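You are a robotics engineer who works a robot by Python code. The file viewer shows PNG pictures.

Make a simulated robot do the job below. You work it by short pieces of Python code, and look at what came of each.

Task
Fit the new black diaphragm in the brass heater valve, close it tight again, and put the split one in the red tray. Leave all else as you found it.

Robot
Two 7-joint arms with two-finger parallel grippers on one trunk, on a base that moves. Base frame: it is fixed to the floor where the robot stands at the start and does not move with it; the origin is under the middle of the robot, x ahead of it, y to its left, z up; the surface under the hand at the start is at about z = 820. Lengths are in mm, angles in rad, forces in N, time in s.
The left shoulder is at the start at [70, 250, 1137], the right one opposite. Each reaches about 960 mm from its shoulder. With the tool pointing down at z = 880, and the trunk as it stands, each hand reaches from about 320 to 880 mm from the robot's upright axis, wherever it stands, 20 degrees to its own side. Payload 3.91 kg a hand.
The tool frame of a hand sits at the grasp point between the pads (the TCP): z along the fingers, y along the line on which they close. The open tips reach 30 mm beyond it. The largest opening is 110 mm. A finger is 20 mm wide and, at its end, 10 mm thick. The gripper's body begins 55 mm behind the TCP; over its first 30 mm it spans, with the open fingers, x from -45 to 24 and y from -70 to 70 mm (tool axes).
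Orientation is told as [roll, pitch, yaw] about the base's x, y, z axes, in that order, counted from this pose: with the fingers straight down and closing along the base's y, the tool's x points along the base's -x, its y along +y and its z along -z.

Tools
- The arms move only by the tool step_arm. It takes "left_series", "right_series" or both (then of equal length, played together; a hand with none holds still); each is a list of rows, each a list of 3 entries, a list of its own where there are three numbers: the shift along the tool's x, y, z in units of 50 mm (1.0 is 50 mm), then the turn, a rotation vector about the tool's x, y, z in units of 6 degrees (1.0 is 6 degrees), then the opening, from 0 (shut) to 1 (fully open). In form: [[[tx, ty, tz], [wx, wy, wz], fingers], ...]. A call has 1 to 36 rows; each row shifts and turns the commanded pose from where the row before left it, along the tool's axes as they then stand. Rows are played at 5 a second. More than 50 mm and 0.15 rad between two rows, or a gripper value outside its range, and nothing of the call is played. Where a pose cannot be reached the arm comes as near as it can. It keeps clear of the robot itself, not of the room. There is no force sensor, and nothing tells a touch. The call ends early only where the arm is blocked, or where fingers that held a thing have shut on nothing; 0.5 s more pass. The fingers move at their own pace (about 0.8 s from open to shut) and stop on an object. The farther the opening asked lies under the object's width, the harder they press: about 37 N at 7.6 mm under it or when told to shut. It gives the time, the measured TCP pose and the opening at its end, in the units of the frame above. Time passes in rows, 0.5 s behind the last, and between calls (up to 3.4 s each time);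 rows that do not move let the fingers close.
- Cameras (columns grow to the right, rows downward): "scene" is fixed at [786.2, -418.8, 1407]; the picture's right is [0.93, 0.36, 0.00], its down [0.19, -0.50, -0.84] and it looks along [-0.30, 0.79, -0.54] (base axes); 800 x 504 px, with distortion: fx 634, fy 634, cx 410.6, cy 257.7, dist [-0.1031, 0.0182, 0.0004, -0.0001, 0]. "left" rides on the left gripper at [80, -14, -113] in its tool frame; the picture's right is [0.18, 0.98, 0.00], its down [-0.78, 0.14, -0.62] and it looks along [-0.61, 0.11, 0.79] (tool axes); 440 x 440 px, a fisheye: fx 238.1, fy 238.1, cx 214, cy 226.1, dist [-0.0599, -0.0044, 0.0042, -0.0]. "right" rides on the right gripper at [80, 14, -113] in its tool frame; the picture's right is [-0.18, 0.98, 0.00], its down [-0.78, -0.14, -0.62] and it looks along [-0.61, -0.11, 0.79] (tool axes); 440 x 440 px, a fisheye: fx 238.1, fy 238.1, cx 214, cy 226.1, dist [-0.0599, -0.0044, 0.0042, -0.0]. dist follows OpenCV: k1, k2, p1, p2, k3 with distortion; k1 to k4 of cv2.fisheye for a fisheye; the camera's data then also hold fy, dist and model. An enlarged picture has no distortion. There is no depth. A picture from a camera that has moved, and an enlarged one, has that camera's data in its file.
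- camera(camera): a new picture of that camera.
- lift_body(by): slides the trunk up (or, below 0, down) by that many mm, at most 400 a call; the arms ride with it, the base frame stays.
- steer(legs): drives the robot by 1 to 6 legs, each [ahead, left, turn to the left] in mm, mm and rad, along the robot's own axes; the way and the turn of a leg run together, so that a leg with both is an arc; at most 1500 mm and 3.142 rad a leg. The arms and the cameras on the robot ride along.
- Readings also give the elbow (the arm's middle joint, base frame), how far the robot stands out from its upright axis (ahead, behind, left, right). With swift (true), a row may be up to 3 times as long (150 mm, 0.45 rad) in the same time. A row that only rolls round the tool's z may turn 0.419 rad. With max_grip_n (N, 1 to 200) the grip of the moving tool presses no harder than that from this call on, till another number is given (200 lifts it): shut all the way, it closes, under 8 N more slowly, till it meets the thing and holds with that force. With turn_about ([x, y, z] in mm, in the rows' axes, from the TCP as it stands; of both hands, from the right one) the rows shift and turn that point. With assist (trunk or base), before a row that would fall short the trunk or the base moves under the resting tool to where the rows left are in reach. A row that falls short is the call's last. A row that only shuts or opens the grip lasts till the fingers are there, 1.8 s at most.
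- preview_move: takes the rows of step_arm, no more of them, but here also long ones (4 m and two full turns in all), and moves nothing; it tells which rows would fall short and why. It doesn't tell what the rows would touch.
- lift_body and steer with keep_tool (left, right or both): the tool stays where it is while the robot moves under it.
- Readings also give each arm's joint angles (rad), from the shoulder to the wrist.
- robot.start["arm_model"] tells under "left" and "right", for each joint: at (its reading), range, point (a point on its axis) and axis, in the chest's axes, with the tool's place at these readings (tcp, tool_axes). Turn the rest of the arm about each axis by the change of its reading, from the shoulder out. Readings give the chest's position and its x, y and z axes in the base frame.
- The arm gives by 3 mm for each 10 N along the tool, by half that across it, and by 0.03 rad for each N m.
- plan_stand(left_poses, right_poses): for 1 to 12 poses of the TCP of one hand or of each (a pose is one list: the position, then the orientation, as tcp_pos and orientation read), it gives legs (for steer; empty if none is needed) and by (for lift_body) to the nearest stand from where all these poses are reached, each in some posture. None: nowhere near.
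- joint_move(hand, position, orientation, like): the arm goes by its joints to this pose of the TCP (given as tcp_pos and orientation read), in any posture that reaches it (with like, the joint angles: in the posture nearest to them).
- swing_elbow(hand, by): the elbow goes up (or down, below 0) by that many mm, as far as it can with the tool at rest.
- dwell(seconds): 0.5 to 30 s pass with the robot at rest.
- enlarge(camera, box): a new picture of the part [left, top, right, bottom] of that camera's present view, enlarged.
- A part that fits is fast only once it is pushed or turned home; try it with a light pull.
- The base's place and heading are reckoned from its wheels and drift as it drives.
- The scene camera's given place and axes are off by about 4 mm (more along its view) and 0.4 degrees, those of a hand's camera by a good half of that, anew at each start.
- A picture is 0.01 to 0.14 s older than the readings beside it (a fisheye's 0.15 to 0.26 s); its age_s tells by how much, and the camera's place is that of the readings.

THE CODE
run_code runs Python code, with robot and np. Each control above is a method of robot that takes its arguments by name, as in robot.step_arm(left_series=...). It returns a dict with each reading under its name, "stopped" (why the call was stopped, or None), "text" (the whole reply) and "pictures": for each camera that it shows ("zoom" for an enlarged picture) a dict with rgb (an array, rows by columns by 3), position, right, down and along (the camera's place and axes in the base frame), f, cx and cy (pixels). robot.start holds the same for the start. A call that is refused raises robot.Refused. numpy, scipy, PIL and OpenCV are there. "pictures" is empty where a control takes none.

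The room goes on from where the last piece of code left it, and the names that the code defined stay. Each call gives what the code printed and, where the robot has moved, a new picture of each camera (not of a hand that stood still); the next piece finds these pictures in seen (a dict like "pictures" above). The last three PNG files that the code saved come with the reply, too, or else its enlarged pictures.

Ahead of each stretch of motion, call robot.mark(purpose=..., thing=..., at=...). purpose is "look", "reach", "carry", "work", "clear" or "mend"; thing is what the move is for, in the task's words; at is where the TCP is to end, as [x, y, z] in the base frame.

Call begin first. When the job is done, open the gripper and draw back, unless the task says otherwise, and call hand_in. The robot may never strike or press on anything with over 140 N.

Request:
begin()

```text
The code runs in /workdir/runs/start0.
time: 0.0
left_tcp_pos: [441.1, 313.7, 1093.9]
left_orientation: [0.0, 0.001, 0.001]
left_finger_gap: 110.2
left_joint angles: [1.45, 1.101, -0.967, 2.157, 1.81, -2.011, 1.093]
left_elbow: [267.0, 600.0, 1123.3]
right_tcp_pos: [570.8, -84.6, 1121.3]
right_orientation: [-0.001, 0.002, 0.0]
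right_finger_gap: 110.2
right_joint angles: [1.593, 0.421, -1.136, 1.651, -1.511, 2.011, -1.894]
right_elbow: [440.4, -396.3, 1152.8]
trunk travel left (down, up): [-572.0, 368.0]
robot x, y, heading: [-3.1, 3.4, 0.001]
stands out: [622.0, 290.0, 682.0, 476.0]
chest position: [4.0, 1.8, 1136.6]
chest axes: [[1.0, 0.0, -0.0038], [0.0, 1.0, -0.001], [0.0038, 0.001, 1.0]]
at 0 s; pictures: scene, right, left
```

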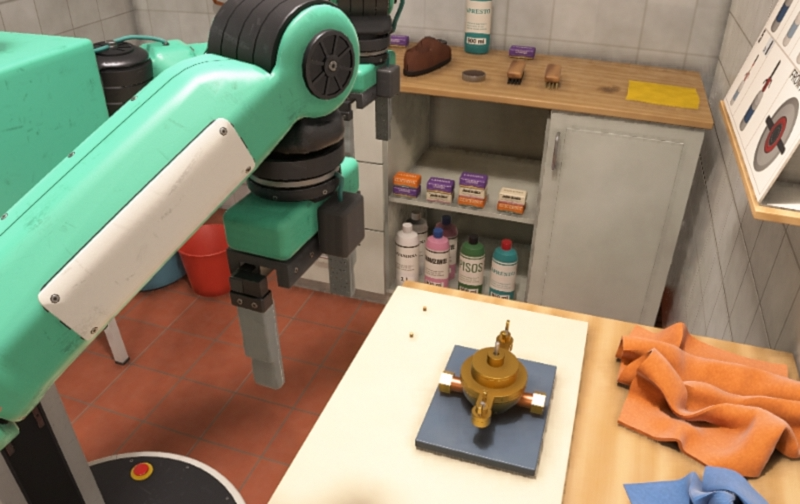

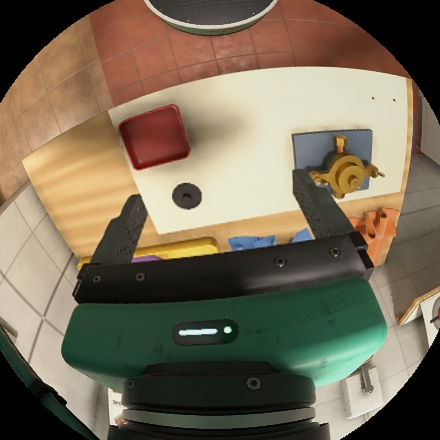

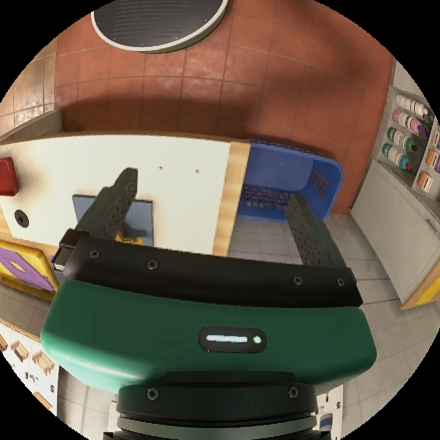

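```python
from PIL import Image
r=robot.enlarge(camera="scene", box=[420,305,570,455])
Image.fromarray(r['pictures']['zoom']['rgb']).save('a.png')
print({k:v for k,v in r['pictures']['zoom'].items() if k!='rgb'}, r['pictures']['zoom']['rgb'].shape)
z1=r['pictures']['zoom']
r=robot.enlarge(camera="right", box=[285,115,395,225])
Image.fromarray(r['pictures']['zoom']['rgb']).save('b.png')
z2=r['pictures']['zoom']
r=robot.enlarge(camera="right", box=[110,95,230,215])
Image.fromarray(r['pictures']['zoom']['rgb']).save('c.png')
z3=r['pictures']['zoom']
print(robot.start.keys())
print(robot.start['arm_model'])
print({k:v for k,v in robot.start['pictures']['right'].items() if k!='rgb'})
```

```text
{'position': array([ 786.2, -418.8, 1407. ]), 'right': array([0.934 , 0.3572, 0.    ]), 'down': array([ 0.193 , -0.5047, -0.8415]), 'along': array([-0.3006,  0.7859, -0.5403]), 'f': 2092.7, 'cx': 117.0, 'cy': -156.3, 'age_s': 0.046} (506, 800, 3)
dict_keys(['stopped', 'text', 'time', 'left_tcp_pos', 'left_orientation', 'left_finger_gap', 'left_joint angles', 'left_elbow', 'right_tcp_pos', 'right_orientation', 'right_finger_gap', 'right_joint angles', 'right_elbow', 'trunk travel left (down, up)', 'robot x, y, heading', 'stands out', 'chest position', 'chest axes', 'pictures', 'arm_model'])
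{'left': {'at': [1.44985, 1.1006, -0.96691, 2.15653, 1.81043, -2.00992, 1.0924], 'range': [[-1.15192, 2.96706], [-0.40143, 2.56563], [-2.56563, 2.56563], [0.03491, 2.51327], [-2.86234, 2.86234], [-2.00713, 2.00713], [-3.00197, 3.00197]], 'point': [[65.7, 173.3, 0.7], [65.7, 248.9, 0.8], [119.7, 355.9, -5.4], [261.6, 598.1, -10.5], [326.9, 513.6, 44.5], [431.0, 311.3, 151.9], [431.3, 311.4, 96.9]], 'axis': [[0.0, -1.0, -0.001], [0.1169, -0.0009, 0.9931], [-0.45, -0.8915, 0.0521], [0.4066, -0.2565, -0.8769], [-0.4138, 0.804, -0.427], [-0.8877, -0.4603, -0.0063], [-0.0065, -0.0011, 1.0]], 'slides': [False, False, False, False, False, False, False], 'tcp': [432.2, 311.5, -38.0], 'tool_axes': [[-1.0, 0.0, -0.0065], [0.0, 1.0, 0.0011], [0.0065, 0.0011, -1.0]]}, 'right': {'at': [1.59418, 0.4201, -1.13603, 1.65143, -1.5118, 2.01062, -1.89281], 'range': [[-1.15192, 2.96706], [-0.40143, 2.56563], [-2.56563, 2.56563], [0.03491, 2.51327], [-2.86234, 2.86234], [-2.00713, 2.00713], [-3.00197, 3.00197]], 'point': [[65.7, -175.5, 0.4], [65.7, -251.1, 0.3], [175.2, -300.0, 3.3], [437.9, -397.7, 18.8], [490.3, -302.9, 70.7], [561.6, -87.0, 178.5], [562.0, -87.0, 123.5]], 'axis': [[0.0, -1.0, -0.001], [0.0273, 0.001, -0.9996], [0.9127, -0.4079, 0.0245], [-0.1964, -0.3854, 0.9016], [0.2835, 0.8579, 0.4285], [-0.9486, 0.3165, -0.006], [0.0067, 0.001, -1.0]], 'slides': [False, False, False, False, False, False, False], 'tcp': [562.9, -86.9, -11.5], 'tool_axes': [[-1.0, 0.0, -0.0067], [-0.0001, 1.0, 0.001], [0.0067, 0.001, -1.0]]}}
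{'position': array([ 489.9,  -69.8, 1235. ]), 'right': array([ 1.783e-01,  9.840e-01, -3.000e-04]), 'down': array([ 0.776 , -0.1404,  0.615 ]), 'along': array([ 0.605 , -0.1099, -0.7886]), 'f': 238.1, 'cx': 214.0, 'cy': 226.1, 'fy': 238.1, 'dist': array([-0.0599, -0.0044,  0.0042, -0.    ]), 'model': 'fisheye', 'age_s': 0.198}
at 0 s; pictures: a.png, b.png, c.png
```

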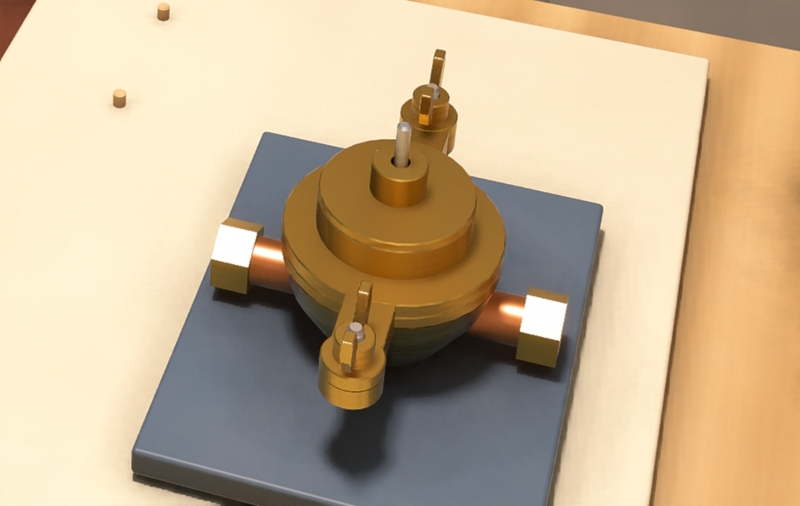

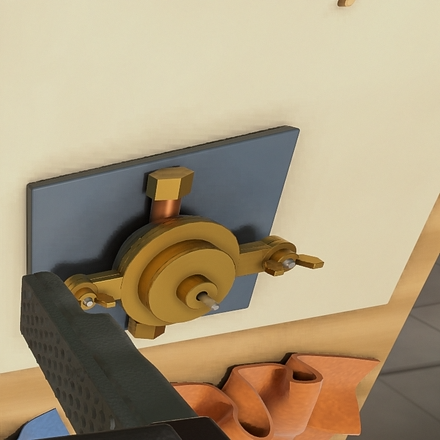

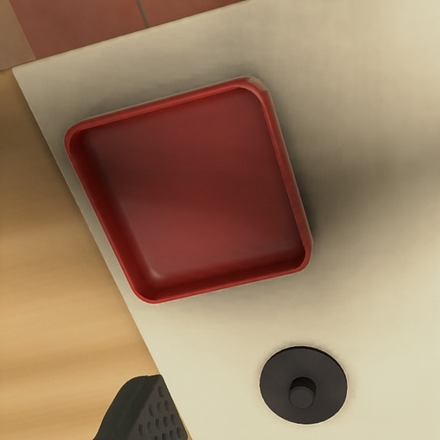

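```python
import cv2
from scipy.spatial.transform import Rotation as Rot
def ray(p,u,v):
    f=p['f'];fy=p.get('fy',f)
    if 'dist' in p and p['dist'] is not None:
        K=np.array([[f,0,p['cx']],[0,fy,p['cy']],[0,0,1.]])
        pt=np.array([[[u,v]]],float)
        if p.get('model')=='fisheye': x,y=cv2.fisheye.undistortPoints(pt,K,np.array(p['dist'],float)).ravel()
        else: x,y=cv2.undistortPoints(pt,K,np.array(p['dist'],float)).ravel()
    else: x=(u-p['cx'])/f;y=(v-p['cy'])/fy
    d=np.array(p['along'])+x*np.array(p['right'])+y*np.array(p['down'])
    return np.array(p['position'],float),d/np.linalg.norm(d)
def onz(p,u,v,z):
    o,d=ray(p,u,v);return o+d*(z-o[2])/d[2]
def tri(*obs):
    A=np.zeros((3,3));b=np.zeros(3);rs=[ray(*o) for o in obs]
    for o,d in rs:
        M=np.eye(3)-np.outer(d,d);A+=M;b+=M@o
    X=np.linalg.solve(A,b)
    return X.round(1),[round(float(np.linalg.norm(np.cross(X-o,d))),1) for o,d in rs]
def proj(p,X):
    q=np.array(X,float)-p['position'];c=np.array([q@p['right'],q@p['down'],q@p['along']])
    f=p['f'];fy=p.get('fy',f)
    if 'dist' in p and p['dist'] is not None:
        K=np.array([[f,0,p['cx']],[0,fy,p['cy']],[0,0,1.]])
        if p.get('model')=='fisheye': return cv2.fisheye.projectPoints(c.reshape(1,1,3),np.zeros(3),np.zeros(3),K,np.array(p['dist'],float))[0].ravel()
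        return cv2.projectPoints(c.reshape(1,1,3),np.zeros(3),np.zeros(3),K,np.array(p['dist'],float))[0].ravel()
    return np.array([p['cx']+f*c[0]/c[2],p['cy']+fy*c[1]/c[2]])
def zoom(cam,box,name=None,scale=1):
    z=robot.enlarge(camera=cam,box=[int(b) for b in box])['pictures']['zoom']
    if name:
        im=Image.fromarray(z['rgb'])
        if scale!=1: im=im.resize((im.width*scale,im.height*scale),Image.LANCZOS)
        im.save(name)
    return z
s1=zoom('scene',[440,375,535,435],'a.png')
s2=zoom('scene',[455,310,550,370],'b.png')
r1=zoom('right',[305,135,389,219],'c.png',2)
print(s1['f'],r1['f'])
```

```text
5196.1 685.8
at 0 s; pictures: a.png, b.png, c.png
```

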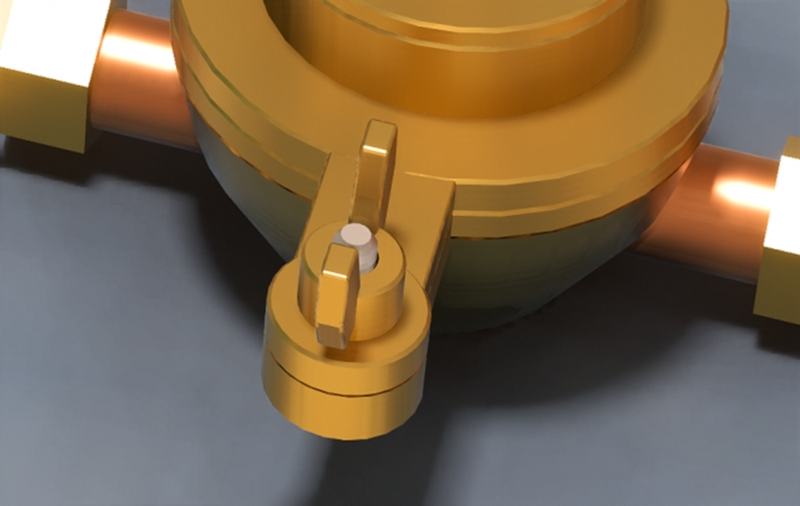

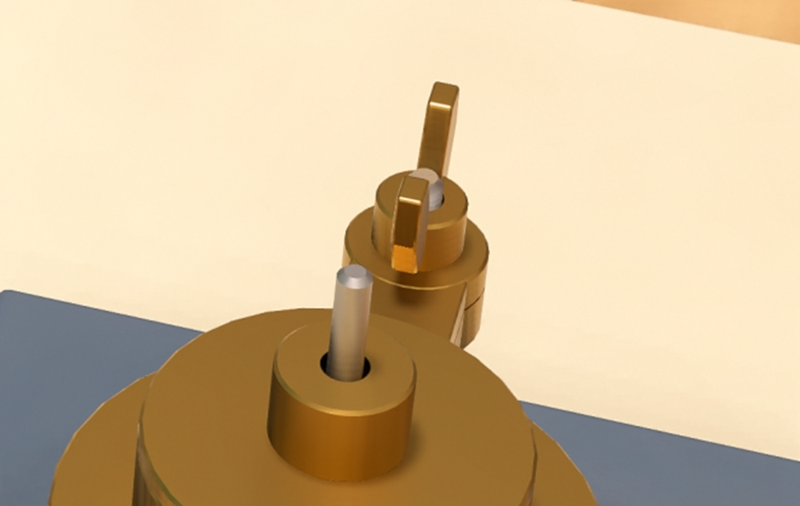

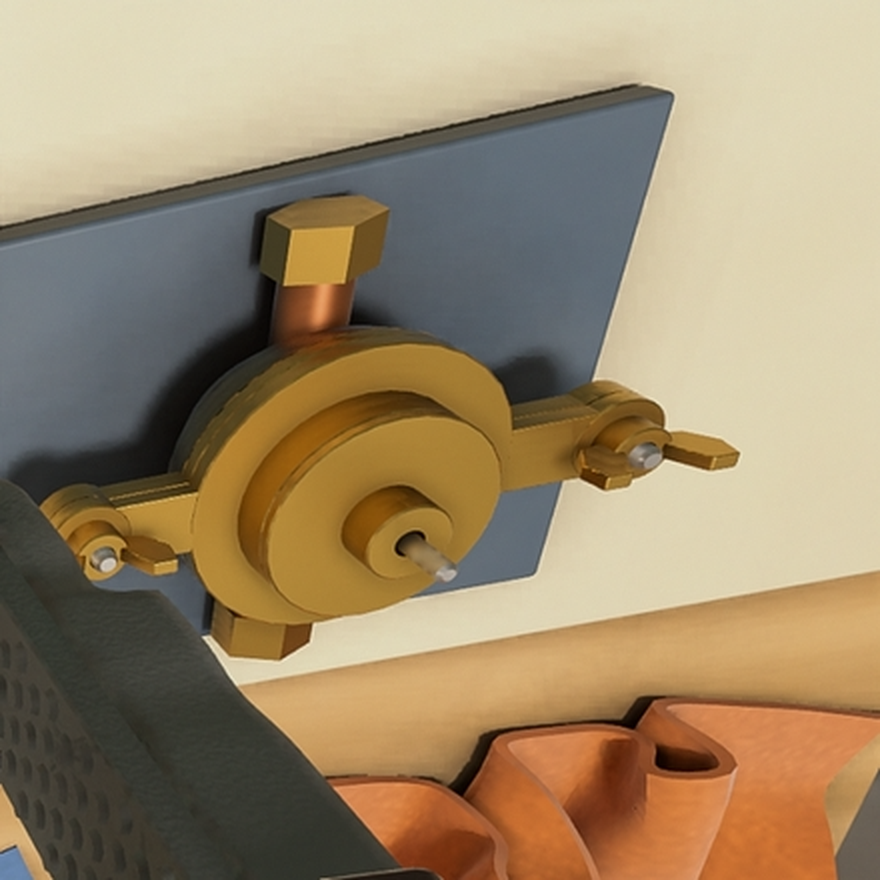

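```python
print('near stud',tri((s1,356,234),(r1,104/2,561/2)))
print('far stud',tri((s2,423,177),(r1,648/2,459/2)))
print('pin',tri((s2,354,271),(r1,448/2,574/2)))
print('boss top',tri((s2,345,365),(r1,410/2,543/2)))
print('far wing outer tip',tri((s2,444,94),(r1,724/2,461/2)))
print('far wing inner tip',tri((s2,412,187),(r1,617/2,483/2)))
print('near wing inner tip',tri((s1,379,135),(r1,166/2,567/2)))
l1=zoom('left',[60,150,220,260],'a.png',2)
s3=zoom('scene',[385,295,465,345],'b.png')
r2=zoom('right',[360,75,410,125],'c.png',2)
```

```text
near stud (array([684. ,  72. , 901.9]), [1.9, 1.9])
far stud (array([677.9, 201.7, 903.4]), [2.7, 2.7])
pin (array([681.2, 137.3, 936.9]), [2.6, 2.6])
boss top (array([681.3, 137.5, 919.9]), [2.8, 2.8])
far wing outer tip (array([677.6, 214.1, 910.3]), [3.0, 3.0])
far wing inner tip (array([678.6, 189.6, 911.1]), [2.9, 2.9])
near wing inner tip (array([683.8,  84.2, 909.4]), [2.5, 2.5])
at 0 s; pictures: a.png, b.png, c.png
```

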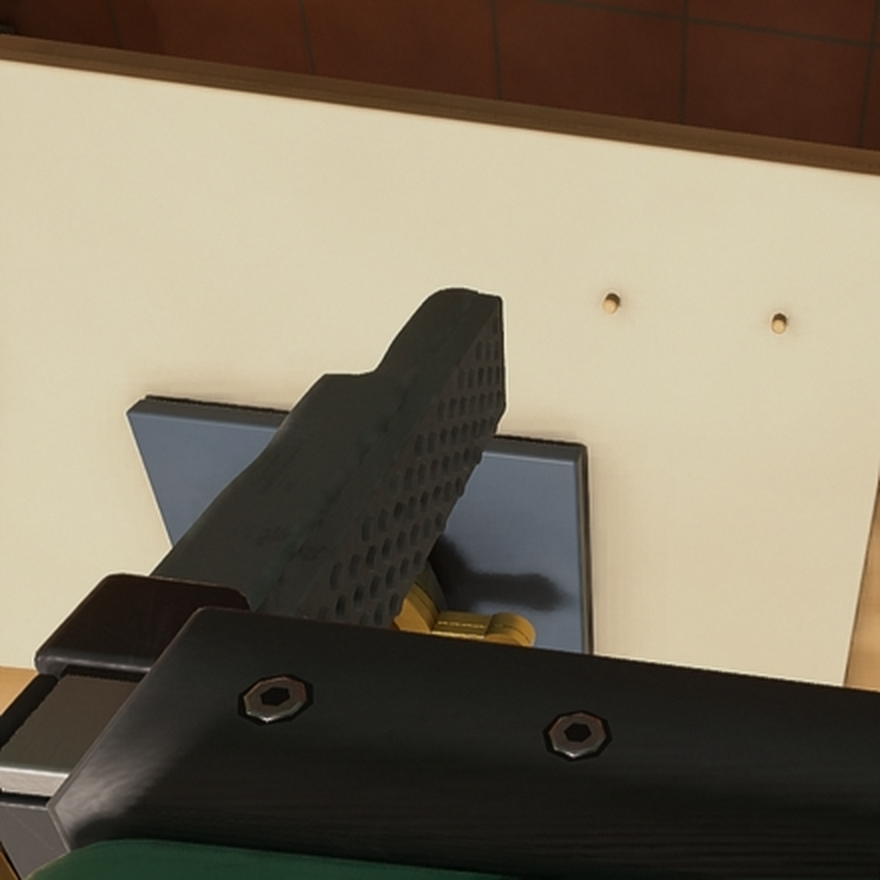

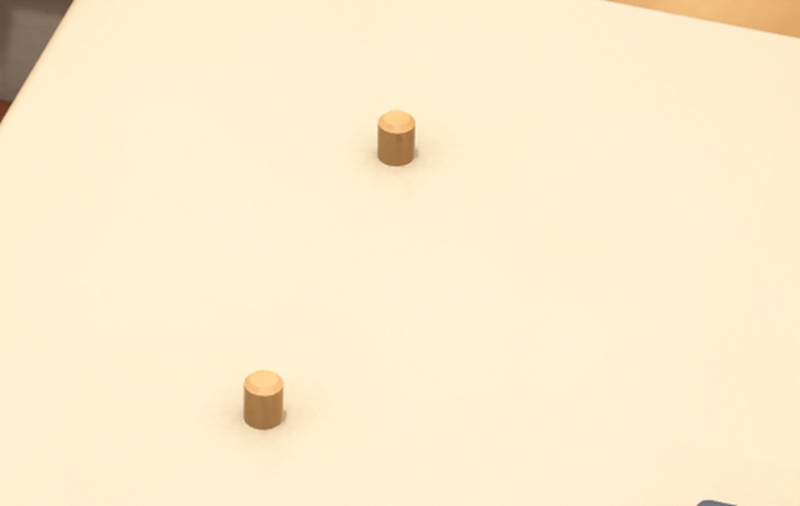

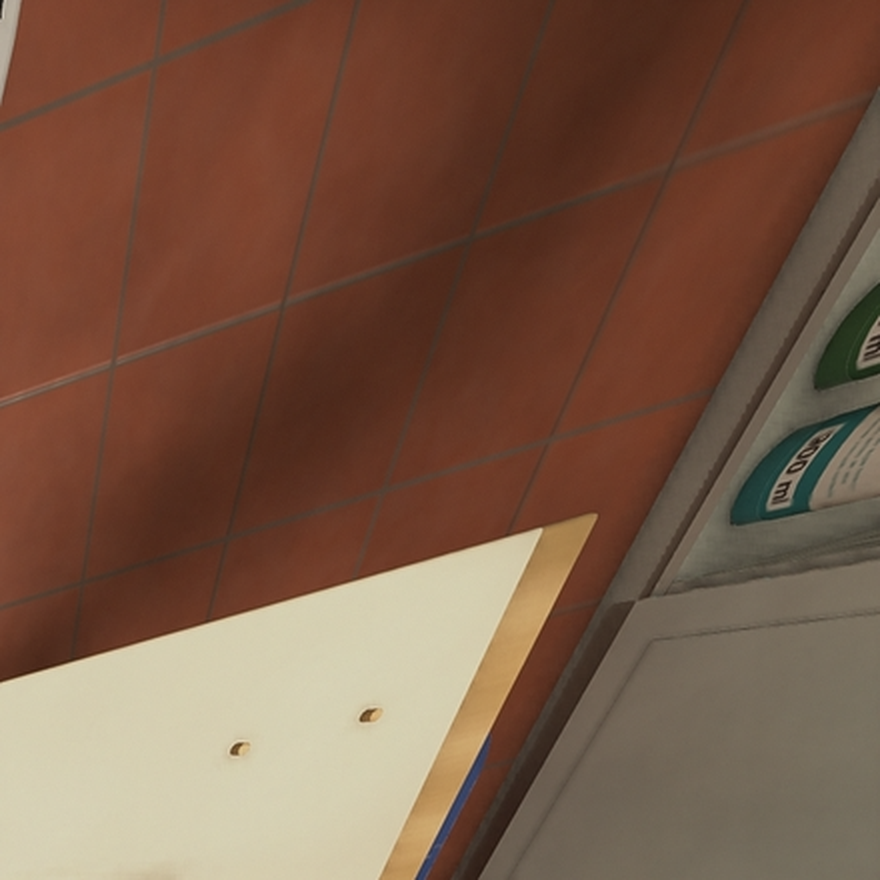

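```python
print('peg near top',tri((s3,263,378),(l1,610/2,308/2),(r2,246/2,748/2)),tri((l1,610/2,308/2),(r2,246/2,748/2)),tri((s3,263,378),(l1,610/2,308/2)))
print('peg far top',tri((s3,396,118),(l1,780/2,329/2),(r2,378/2,714/2)),tri((l1,780/2,329/2),(r2,378/2,714/2)),tri((s3,396,118),(l1,780/2,329/2)))
print('plate corner',tri((z1,266,133),(r1,672/2,94/2),(l1,585/2,455/2)),tri((r1,672/2,94/2),(l1,585/2,455/2)))
for n,uv in dict(dl=(260,385),dr=(347,385),dt=(303,346),db=(303,424)).items(): print(n,onz(z3,*uv,823).round(1))
for uv in [(66,130),(255,78),(312,265),(143,303)]: print('tray',onz(z3,*uv,850).round(1))
# sizes from the scene camera
def mmpp(p,X): return (np.array(X)-p['position'])@p['along']/p['f']
print(mmpp(s1,[684,72,900]),mmpp(s2,[678,201,900]),mmpp(s2,[681,137,920]),mmpp(s3,[540,220,825]))
r3=zoom('right',[165,175,210,220],'a.png',2)
l3=zoom('left',[0,150,80,240],'b.png',2)
```

```text
peg near top (array([540.3, 236.3, 834.6]), [4.3, 1.3, 3.1]) (array([541.2, 237.6, 836.6]), [0.8, 0.8]) (array([539.7, 235.4, 833. ]), [2.7, 2.7])
peg far top (array([537.2, 301.4, 834.3]), [4.8, 1.7, 3.1]) (array([538.4, 302.8, 836.2]), [0.6, 0.6]) (array([536.5, 300.9, 832.5]), [3.2, 3.2])
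plate corner (array([608.7, 228.4, 837.4]), [3.9, 3.7, 1.0]) (array([610.6, 229.8, 837.3]), [1.8, 1.8])
dl [ 715.3 -197.   823. ]
dr [ 726.2 -137.   823. ]
dt [ 691.2 -159.8  823. ]
db [ 752.6 -175.5  823. ]
tray [ 535.9 -243.8  850. ]
tray [ 530.7 -140.8  850. ]
tray [ 628.2 -135.8  850. ]
tray [ 632.9 -241.8  850. ]
0.1328637131694925 0.15076905422350573 0.1389885701257742 0.1407741815135084
at 0 s; pictures: a.png, b.png
```

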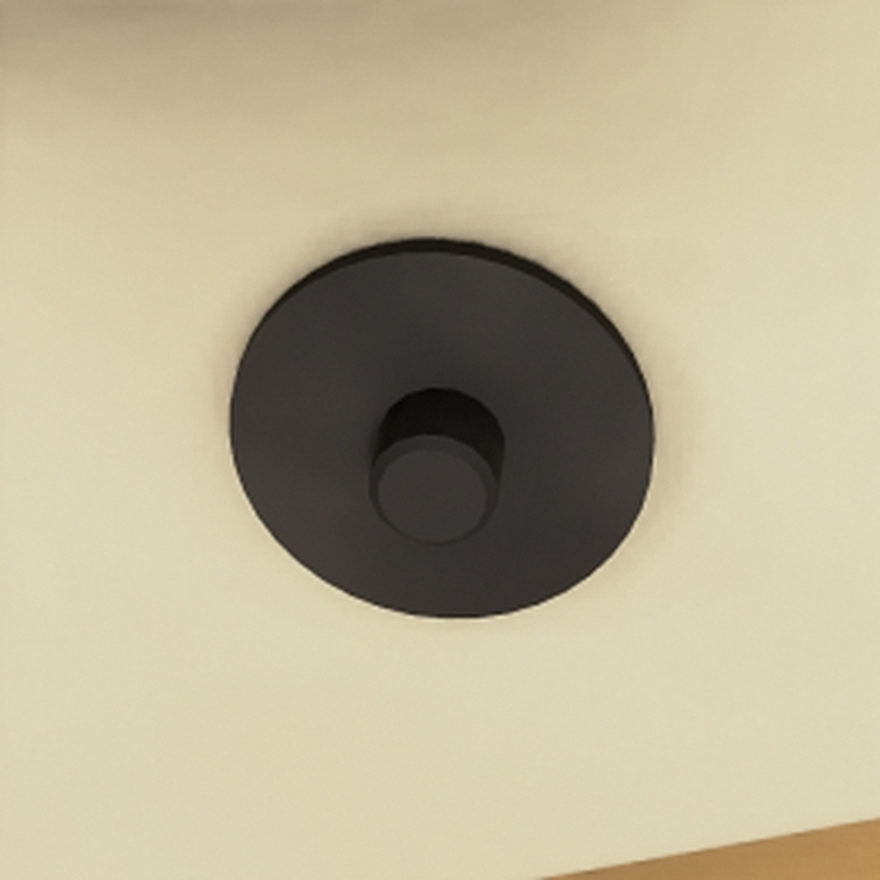

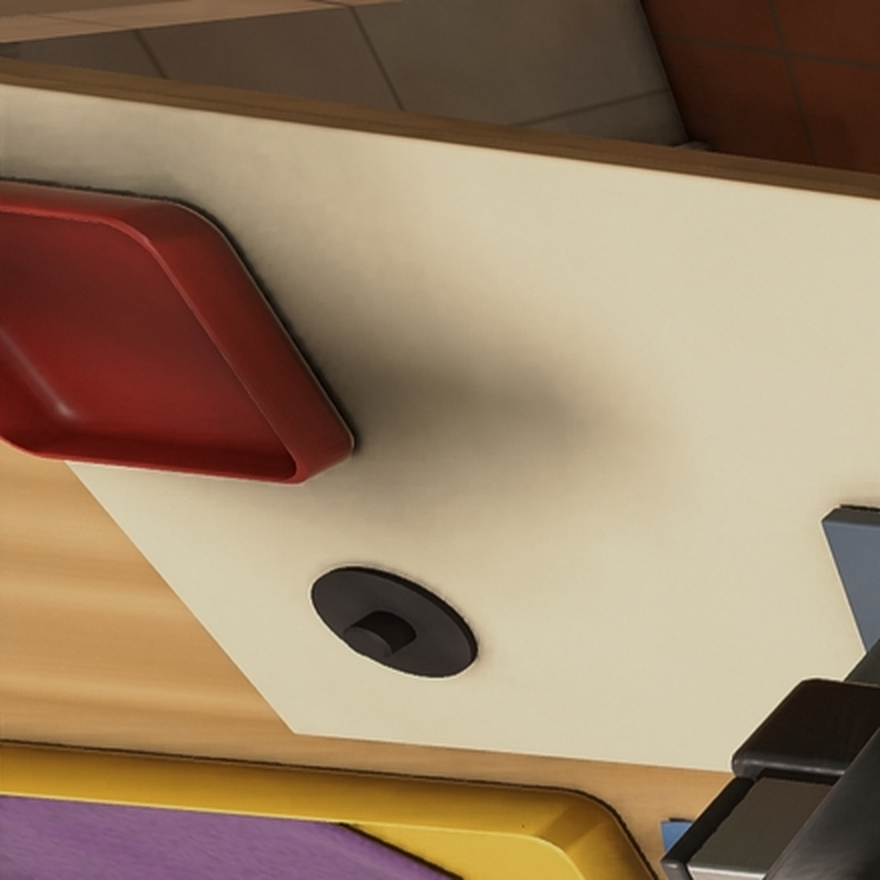

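```python
print('knob top',tri((r3,432/2,495/2),(l3,367/2,641/2)))
R0=np.diag([-1.,1,-1])
def Rof(o): return Rot.from_euler('xyz',o).as_matrix()@R0
ST=robot.start
def pose(h,st=None):
    st=st or ST
    return np.array(st[h+'_tcp_pos'],float),Rof(st[h+'_orientation'])
def t2b(h,X,st=None):
    p,R=pose(h,st);return p+R@np.array(X,float)
from PIL import ImageDraw
def show(z,name,pts=(),scale=2,lines=(),gain=1.0):
    a=z['rgb']
    if gain!=1: a=(255*(a/255.)**(1/gain)).astype(np.uint8)
    im=Image.fromarray(a);im=im.resize((im.width*scale,im.height*scale),Image.LANCZOS);d=ImageDraw.Draw(im)
    for X in pts:
        u,v=(proj(z,X)+0.5)*scale-0.5;d.line([u-4,v,u+4,v],fill='cyan');d.line([u,v-4,u,v+4],fill='cyan')
    for L in lines:
        d.line([tuple((proj(z,X)+0.5)*scale-0.5) for X in L],fill='cyan')
    im.save(name)
tips=[[sx*10,sy*55.1,30] for sx in(-1,1) for sy in (-1,1)]
la=zoom('left',[90,150,165,225]);lb=zoom('left',[260,175,335,250])
show(la,'a.png',[t2b('left',t) for t in tips],gain=1.6);show(lb,'b.png',[t2b('left',t) for t in tips],gain=1.6)
sc=zoom('scene',[220,240,400,400]);show(sc,'c.png',[t2b('right',t) for t in tips],scale=2)
```

```text
knob top (array([ 718. , -166.2,  844.3]), [0.9, 0.9])
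at 0 s; pictures: a.png, b.png, c.png
```

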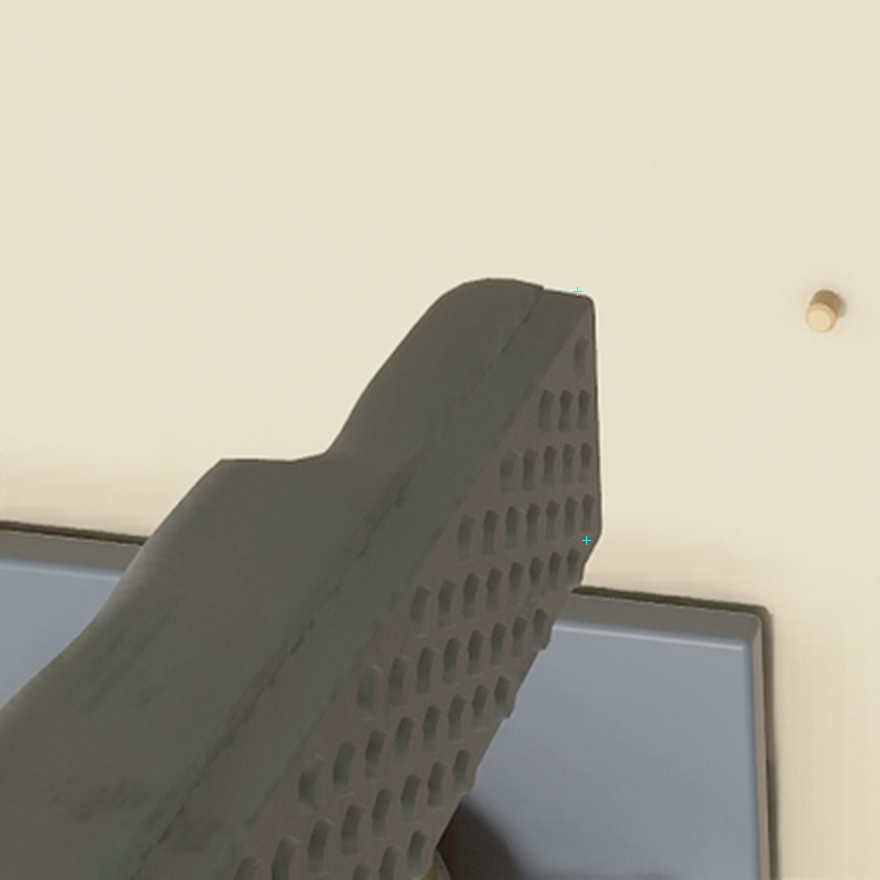

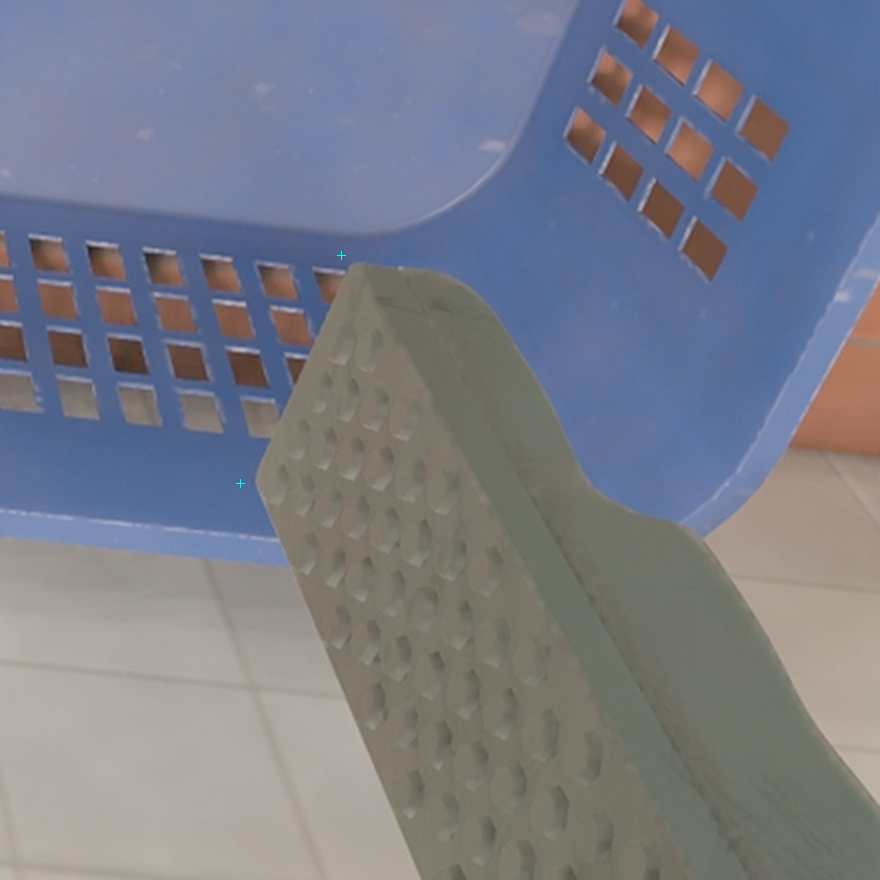

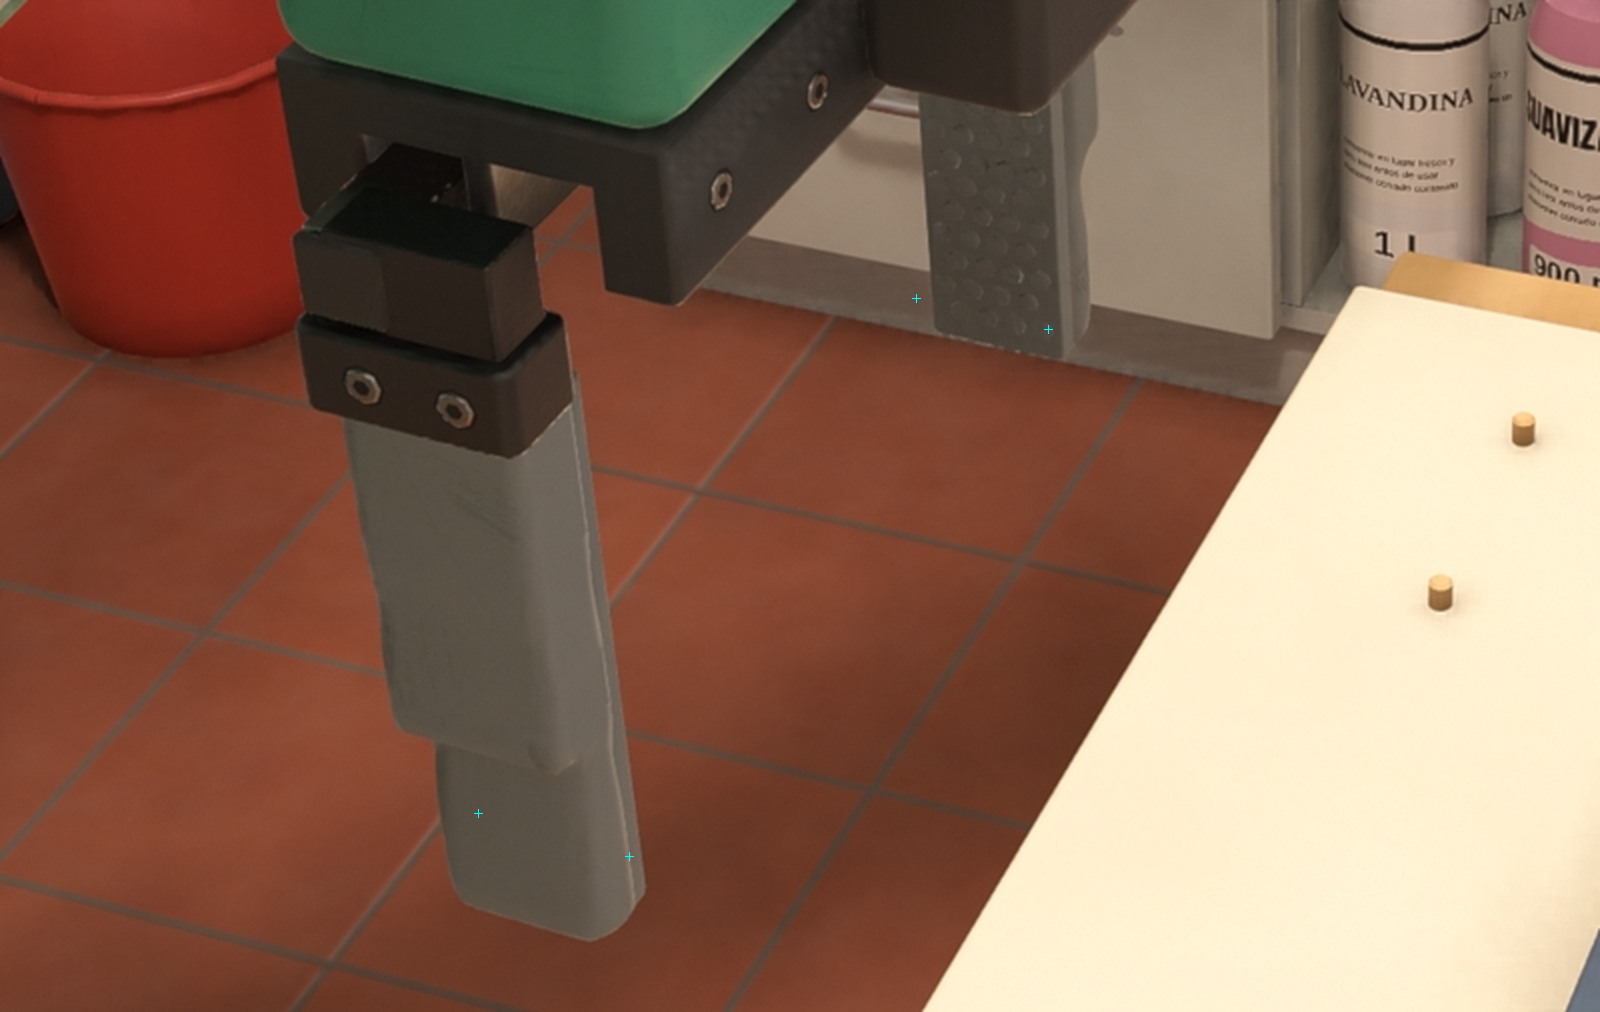

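```python
ra=zoom('right',[100,175,175,250]);rb=zoom('right',[265,150,340,225])
show(ra,'a.png',[t2b('right',t) for t in tips],gain=1.6);show(rb,'b.png',[t2b('right',t) for t in tips],gain=1.6)
def rows_to(p0,Ra,p1,Rb,g0,g1,n):
    out=[];rv=Rot.from_matrix(Ra.T@Rb).as_rotvec();R=Ra.copy()
    for i in range(n):
        out.append([list(R.T@(p1-p0)/n/50),list(rv/n/np.radians(6)),g0+(g1-g0)*(i+1)/n]);R=R@Rot.from_rotvec(rv/n).as_matrix()
    return out
p,R=pose('left')
for y in (72,202):
  for yaw in (-87,93):
    rr=rows_to(p,R,np.array([682,y,935.]),Rof([0,0,np.radians(yaw)]),1,.4,12)
    r=robot.preview_move(left_series=rr+[[[0,0,0],[0,0,-2.5],.4]]*24)
    print(y,yaw,r['text'])
print(r.keys())
```

```text
72 -87 left hand would fall short: row 27, 28, 29, 30, 31, 32, 33, 34, 35, 36 (row 27: joint 3, 7 at its end (1 is at the shoulder); short by 1.0 mm and 0.07 rad; another posture of the arm reaches the last pose; with assist the robot looks for a place from which the rows are in reach)
72 93 left hand would fall short: row 15, 16, 17, 18, 19, 20, 21, 22, 23, 24, 25, 26, 27 (row 15: joint 3, 7 at its end (1 is at the shoulder); short by 1.0 mm and 0.07 rad; another posture of the arm reaches the last pose; with assist the robot looks for a place from which the rows are in reach)
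202 -87 left hand would fall short: row 27, 28, 29, 30, 31, 32, 33, 34, 35, 36 (row 27: joint 6, 7 at its end (1 is at the shoulder); short by 1.0 mm and 0.07 rad; another posture of the arm reaches the last pose; with assist the robot looks for a place from which the rows are in reach)
202 93 left hand would fall short: row 15, 16, 17, 18, 19, 20, 21, 22, 23, 24, 25, 26, 27 (row 15: joint 6, 7 at its end (1 is at the shoulder); short by 2.0 mm and 0.07 rad; another posture of the arm reaches the last pose; with assist the robot looks for a place from which the rows are in reach)
dict_keys(['stopped', 'text', 'left hand would fall short', 'pictures'])
at 0 s; pictures: scene, a.png, b.png
```

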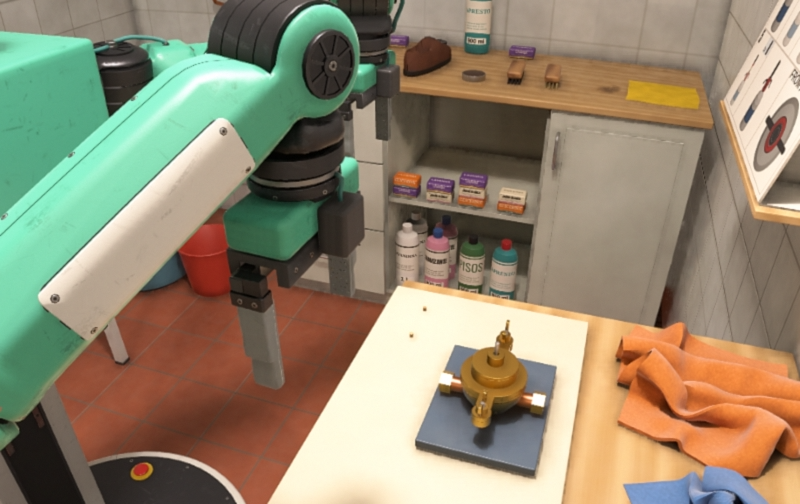

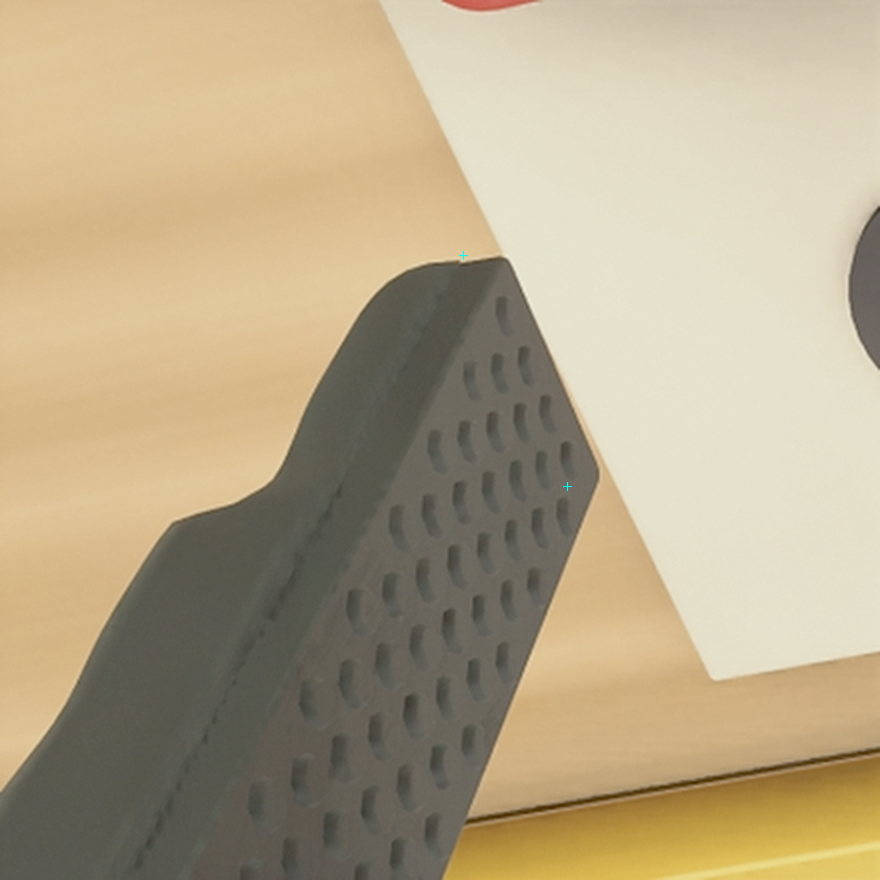

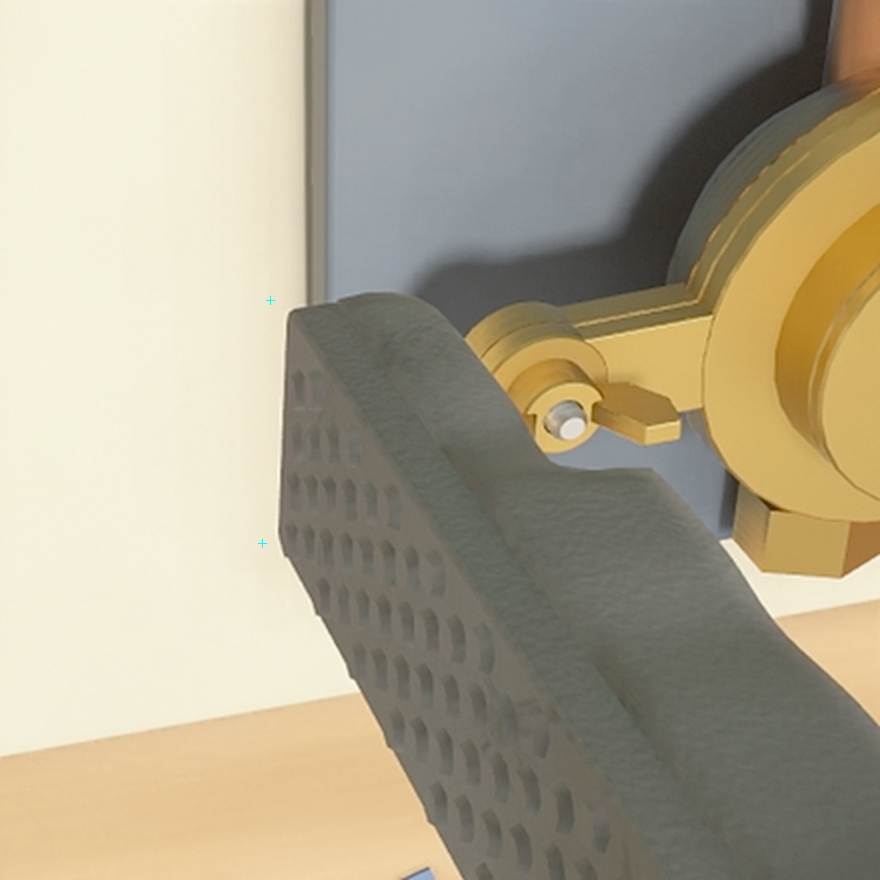

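```python
from scipy.optimize import least_squares
CAL={c:np.zeros(6) for c in('scene','left','right')}
def tag(z,cam,st=None):
    z['cam']=cam
    if cam!='scene': z['tp'],z['tR']=pose(cam,st)
    return z
for z in(z1,s1,s2,s3,sc): tag(z,'scene')
for z in(z2,z3,r1,r2,r3,ra,rb): tag(z,'right')
for z in(l1,l3,la,lb): tag(z,'left')
_zoom=zoom
def zoom(cam,box,name=None,scale=1): return tag(_zoom(cam,box,name,scale),cam)
def cor(z,cal=None):
    c=(cal or CAL)[z['cam']];R=z.get('tR',np.eye(3));q=dict(z)
    D=Rot.from_rotvec(R@c[3:]).as_matrix()
    q['position']=z['position']+R@c[:3]
    for k in('right','down','along'): q[k]=D@z[k]
    return q
def h2(u,v,s=2): return ((u+.5)/s-.5,(v+.5)/s-.5)
OBS=[('sN',s1,(356,234)),('sN',r1,h2(104,561)),('sN',rb,h2(571,427)),('sF',s2,(423,177)),('sF',r1,h2(649,459)),
('pin',s2,(354,271)),('pin',r1,h2(448,574)),('pN',s3,(263,378)),('pN',la,h2(821,318)),('pN',r2,h2(246,748)),
('pF',s3,(396,118)),('pF',l1,h2(780,329)),('pF',r2,h2(378,714)),('knob',r3,h2(432,495)),('knob',l3,h2(367,641))]
S0=robot.start
# fingertip observations: hand, state, (sx,sy), picture, pixel
TOBS=[('left',S0,(1,-1),la,h2(594,298)),('left',S0,(-1,-1),la,h2(602,533)),('left',S0,(1,1),lb,h2(355,264)),('left',S0,(-1,1),lb,h2(255,479)),
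('right',S0,(1,-1),ra,h2(506,257)),('right',S0,(-1,-1),ra,h2(600,475)),('right',S0,(1,1),rb,h2(289,311)),('right',S0,(-1,1),rb,h2(279,542)),
('right',S0,(1,1),sc,h2(935,332)),('right',S0,(-1,1),sc,h2(1062,359)),('right',S0,(-1,-1),sc,h2(646,892))]
def BA(verbose=True):
    global CAL,PTS
    names=sorted({o[0] for o in OBS})
    x0=np.concatenate([np.zeros(18),[9.5]]+[tri(*[(cor(z),*uv) for n_,z,uv in OBS if n_==n])[0] for n in names])
    def un(x): return {c:x[6*i:6*i+6] for i,c in enumerate(('scene','left','right'))},{n:x[19+3*i:22+3*i] for i,n in enumerate(names)}
    def e(z,uv,X,cal):
        o,d=ray(cor(z,cal),*uv);return np.cross(X-o,d),np.linalg.norm(X-o)
    def res(x,pr=False):
        cal,P=un(x);out=[cal['scene'][:3]/4,cal['scene'][3:]/.006]
        for c in('left','right'): out+=[cal[c][:3]/2.2,cal[c][3:]/.004]
        for n,z,uv in OBS:
            v,L=e(z,uv,P[n],cal);out.append(v/(0.3 if z['cam']=='scene' else 0.25+L*0.0012))
            if pr: print(n,z['cam'],round(np.linalg.norm(v),2),end='; ')
        for h,st,(sx,sy),z,uv in TOBS:
            v,L=e(z,uv,t2b(h,[sx*x[18],sy*st[h+'_finger_gap']/2,30],st),cal);out.append(v/0.5)
            if pr: print('tip',h,z['cam'],round(np.linalg.norm(v),2),end='; ')
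        return np.concatenate(out)
    s=least_squares(res,x0,x_scale='jac');CAL,PTS=un(s.x)
    if verbose:
        res(s.x,True);print('\nhalfw',s.x[18])
        for c in CAL: print(c,CAL[c][:3].round(2),np.degrees(CAL[c][3:]).round(2))
        for n in PTS: print(n,PTS[n].round(1))
BA()
```

```text
sN scene 0.06; sN right 0.81; sN right 0.43; sF scene 0.02; sF right 0.12; pin scene 0.03; pin right 0.17; pN scene 0.06; pN left 0.18; pN right 0.38; pF scene 0.09; pF left 0.51; pF right 0.04; knob right 0.23; knob left 0.4; tip left left 0.09; tip left left 0.08; tip left left 0.1; tip left left 0.15; tip right right 0.15; tip right right 0.14; tip right right 0.07; tip right right 0.16; tip right scene 0.24; tip right scene 0.45; tip right scene 0.26; 
halfw 9.51887999213914
scene [-6.28 -2.15  1.97] [ 0.36 -0.17 -0.41]
left [-0.26 -0.64 -0.32] [ 0.2   0.08 -0.04]
right [ 1.11 -2.01 -2.12] [ 0.01  0.13 -0.16]
knob [ 716.9 -167.5  846. ]
pF [535.5 300.3 838.9]
pN [538.4 235.5 839. ]
pin [679.4 137.1 940.4]
sF [676.5 202.7 906.3]
sN [682.1  71.5 906.5]
at 0 s; pictures: none, as the robot has not moved
```

```python
CMD={h:dict(p=pose(h)[0],R=pose(h)[1],yaw=0.,g=110.) for h in('left','right')}
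def Ryaw(y,rp=(0,0)): return Rot.from_rotvec([rp[0],rp[1],0]).as_matrix()@Rof([0,0,np.radians(y)])
def plan(h,wps,v=36.,w=8.0,blend=25.,ease=True):
    """wps: list of (pos,yaw_deg,gap_mm); returns rows and the end state; corners are rounded"""
    c=CMD[h];Q=[np.r_[c['p'],c['yaw'],c['g']]]
    for p_,y_,g_ in wps:
        Q.append(np.r_[Q[-1][:3] if p_ is None else p_,Q[-1][3] if y_ is None else y_,Q[-1][4] if g_ is None else g_].astype(float))
    D=[Q[0]]
    for i in range(1,len(Q)-1):
        a,b,d=Q[i-1],Q[i],Q[i+1];l1_=np.linalg.norm((b-a)[:3]);l2_=np.linalg.norm((d-b)[:3])
        r_=min(blend,l1_*.45,l2_*.45)
        if r_<1: D.append(b);continue
        A=b+(a-b)*r_/l1_;B=b+(d-b)*r_/l2_
        for t in np.linspace(0,1,9): D.append((1-t)**2*A+2*t*(1-t)*b+t*t*B)
    D.append(Q[-1]);D=np.array(D);dd=np.diff(D,axis=0)
    s=np.r_[0,np.cumsum(np.maximum(np.maximum(np.linalg.norm(dd[:,:3],axis=1)/v,abs(dd[:,3])/w),1e-6))]
    n=1
    while True:
        k=np.arange(n);prof=np.minimum(1,np.minimum(k+1,n-k)/3.) if ease else np.ones(n)
        if prof.sum()>=s[-1]-1e-9: break
        n+=1
    ss=np.cumsum(prof)/prof.sum()*s[-1]
    P=np.array([np.interp(ss,s,D[:,j]) for j in range(5)]).T
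    rows=[];p_,R_,y0=c['p'],c['R'],c['yaw']
    for q in P:
        Rn=Ryaw(q[3],c.get('rp',(0,0)))
        rows.append([np.round(R_.T@(q[:3]-p_)/50,7).tolist(),np.round(Rot.from_matrix(R_.T@Rn).as_rotvec()/np.radians(6),7).tolist(),float(np.clip(q[4]/110,0,1))]);p_,R_=q[:3],Rn
    return rows,dict(c,p=p_.copy(),R=R_,yaw=P[-1,3],g=P[-1,4])
def rep(h):
    print(h,'t',ST['time'],'pos',ST[h+'_tcp_pos'],'cmd',CMD[h]['p'].round(1),'rpy',np.degrees(ST[h+'_orientation']).round(2),'yawcmd',round(CMD[h]['yaw'],1),'gap',ST[h+'_finger_gap'],'stopped',ST['stopped'])
def play(h,rows,**kw):
    global ST
    for i in range(0,len(rows),36):
        r=robot.step_arm(**{h+'_series':rows[i:i+36]},**kw);ST={**ST,**r}
        if r['stopped'] or 'short' in r['text']: print(r['text']);rep(h);raise RuntimeError('stopped')
    rep(h)
def seg(h,wps,**kw):
    rows,e=plan(h,wps,**kw);CMD[h]=e;return rows
def grow(h,g):
    CMD[h]['g']=g;return [[[0,0,0],[0,0,0],g/110]]
def go(h,wps,max_grip_n=None,**kw):
    play(h,seg(h,wps,**kw),**({} if max_grip_n is None else dict(max_grip_n=max_grip_n)))
def mark(purpose,thing,at): robot.mark(purpose=purpose,thing=thing,at=[float(a) for a in at])
def look(cam,X,half,name=None,pts=(),lines=(),gain=1.0,scale=None):
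    full=tag(robot.camera(camera=cam)['pictures'][cam],cam);u,v=proj(cor(full),X)
    hv=half*0.63 if cam=='scene' else half
    W,H=(800,504) if cam=='scene' else (440,440)
    z=zoom(cam,[max(0,u-half),max(0,v-hv),min(W,u+half),min(H,v+hv)])
    if name: show(cor(z),name,pts,scale or (1 if cam=='scene' else 2),lines,gain)
    return z
mark('reach','far wing nut of the valve',[676.5,202.7,936])
go('left',[([670,205,1005],-87.5,32),([676.5,202.7,962],-87.5,30)])
print(ST['text'])
a=look('left',PTS['sF'],45,'a.png',[PTS['sF']]);b=look('scene',PTS['sF']+[0,0,12],48,'b.png',[t2b('left',[sx*9.5,sy*ST['left_finger_gap']/2,30]) for sx in(-1,1) for sy in(-1,1)])
```

```text
left t 4.0 pos [676.6, 200.1, 964.3] cmd [676.5 202.7 962. ] rpy [-2.300e-01  6.000e-02 -8.761e+01] yawcmd -87.5 gap 29.1 stopped None
time: 4.0
left_tcp_pos: [676.6, 200.1, 964.3]
left_orientation: [-0.004, 0.001, -1.529]
left_finger_gap: 29.1
left_joint angles: [1.497, 0.597, -1.408, 1.445, 1.494, -1.682, -0.691]
left_elbow: [411.1, 459.9, 1116.7]
right_tcp_pos: [570.8, -85.0, 1121.6]
right_orientation: [-0.001, 0.002, 0.0]
right_finger_gap: 110.2
right_joint angles: [1.588, 0.421, -1.133, 1.656, -1.515, 2.012, -1.89]
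right_elbow: [440.4, -396.3, 1152.8]
left joints allow a turn about the tool's z of: [2.269, -3.665]
trunk travel left (down, up): [-572.0, 368.0]
robot x, y, heading: [-3.1, 3.4, 0.001]
stands out: [734.0, 290.0, 538.0, 477.0]
chest position: [5.5, 0.6, 1138.8]
chest axes: [[1.0, 0.0, -0.0046], [0.0, 1.0, -0.0004], [0.0046, 0.0004, 1.0]]
at 4 s; pictures: scene, left, a.png, b.png
```

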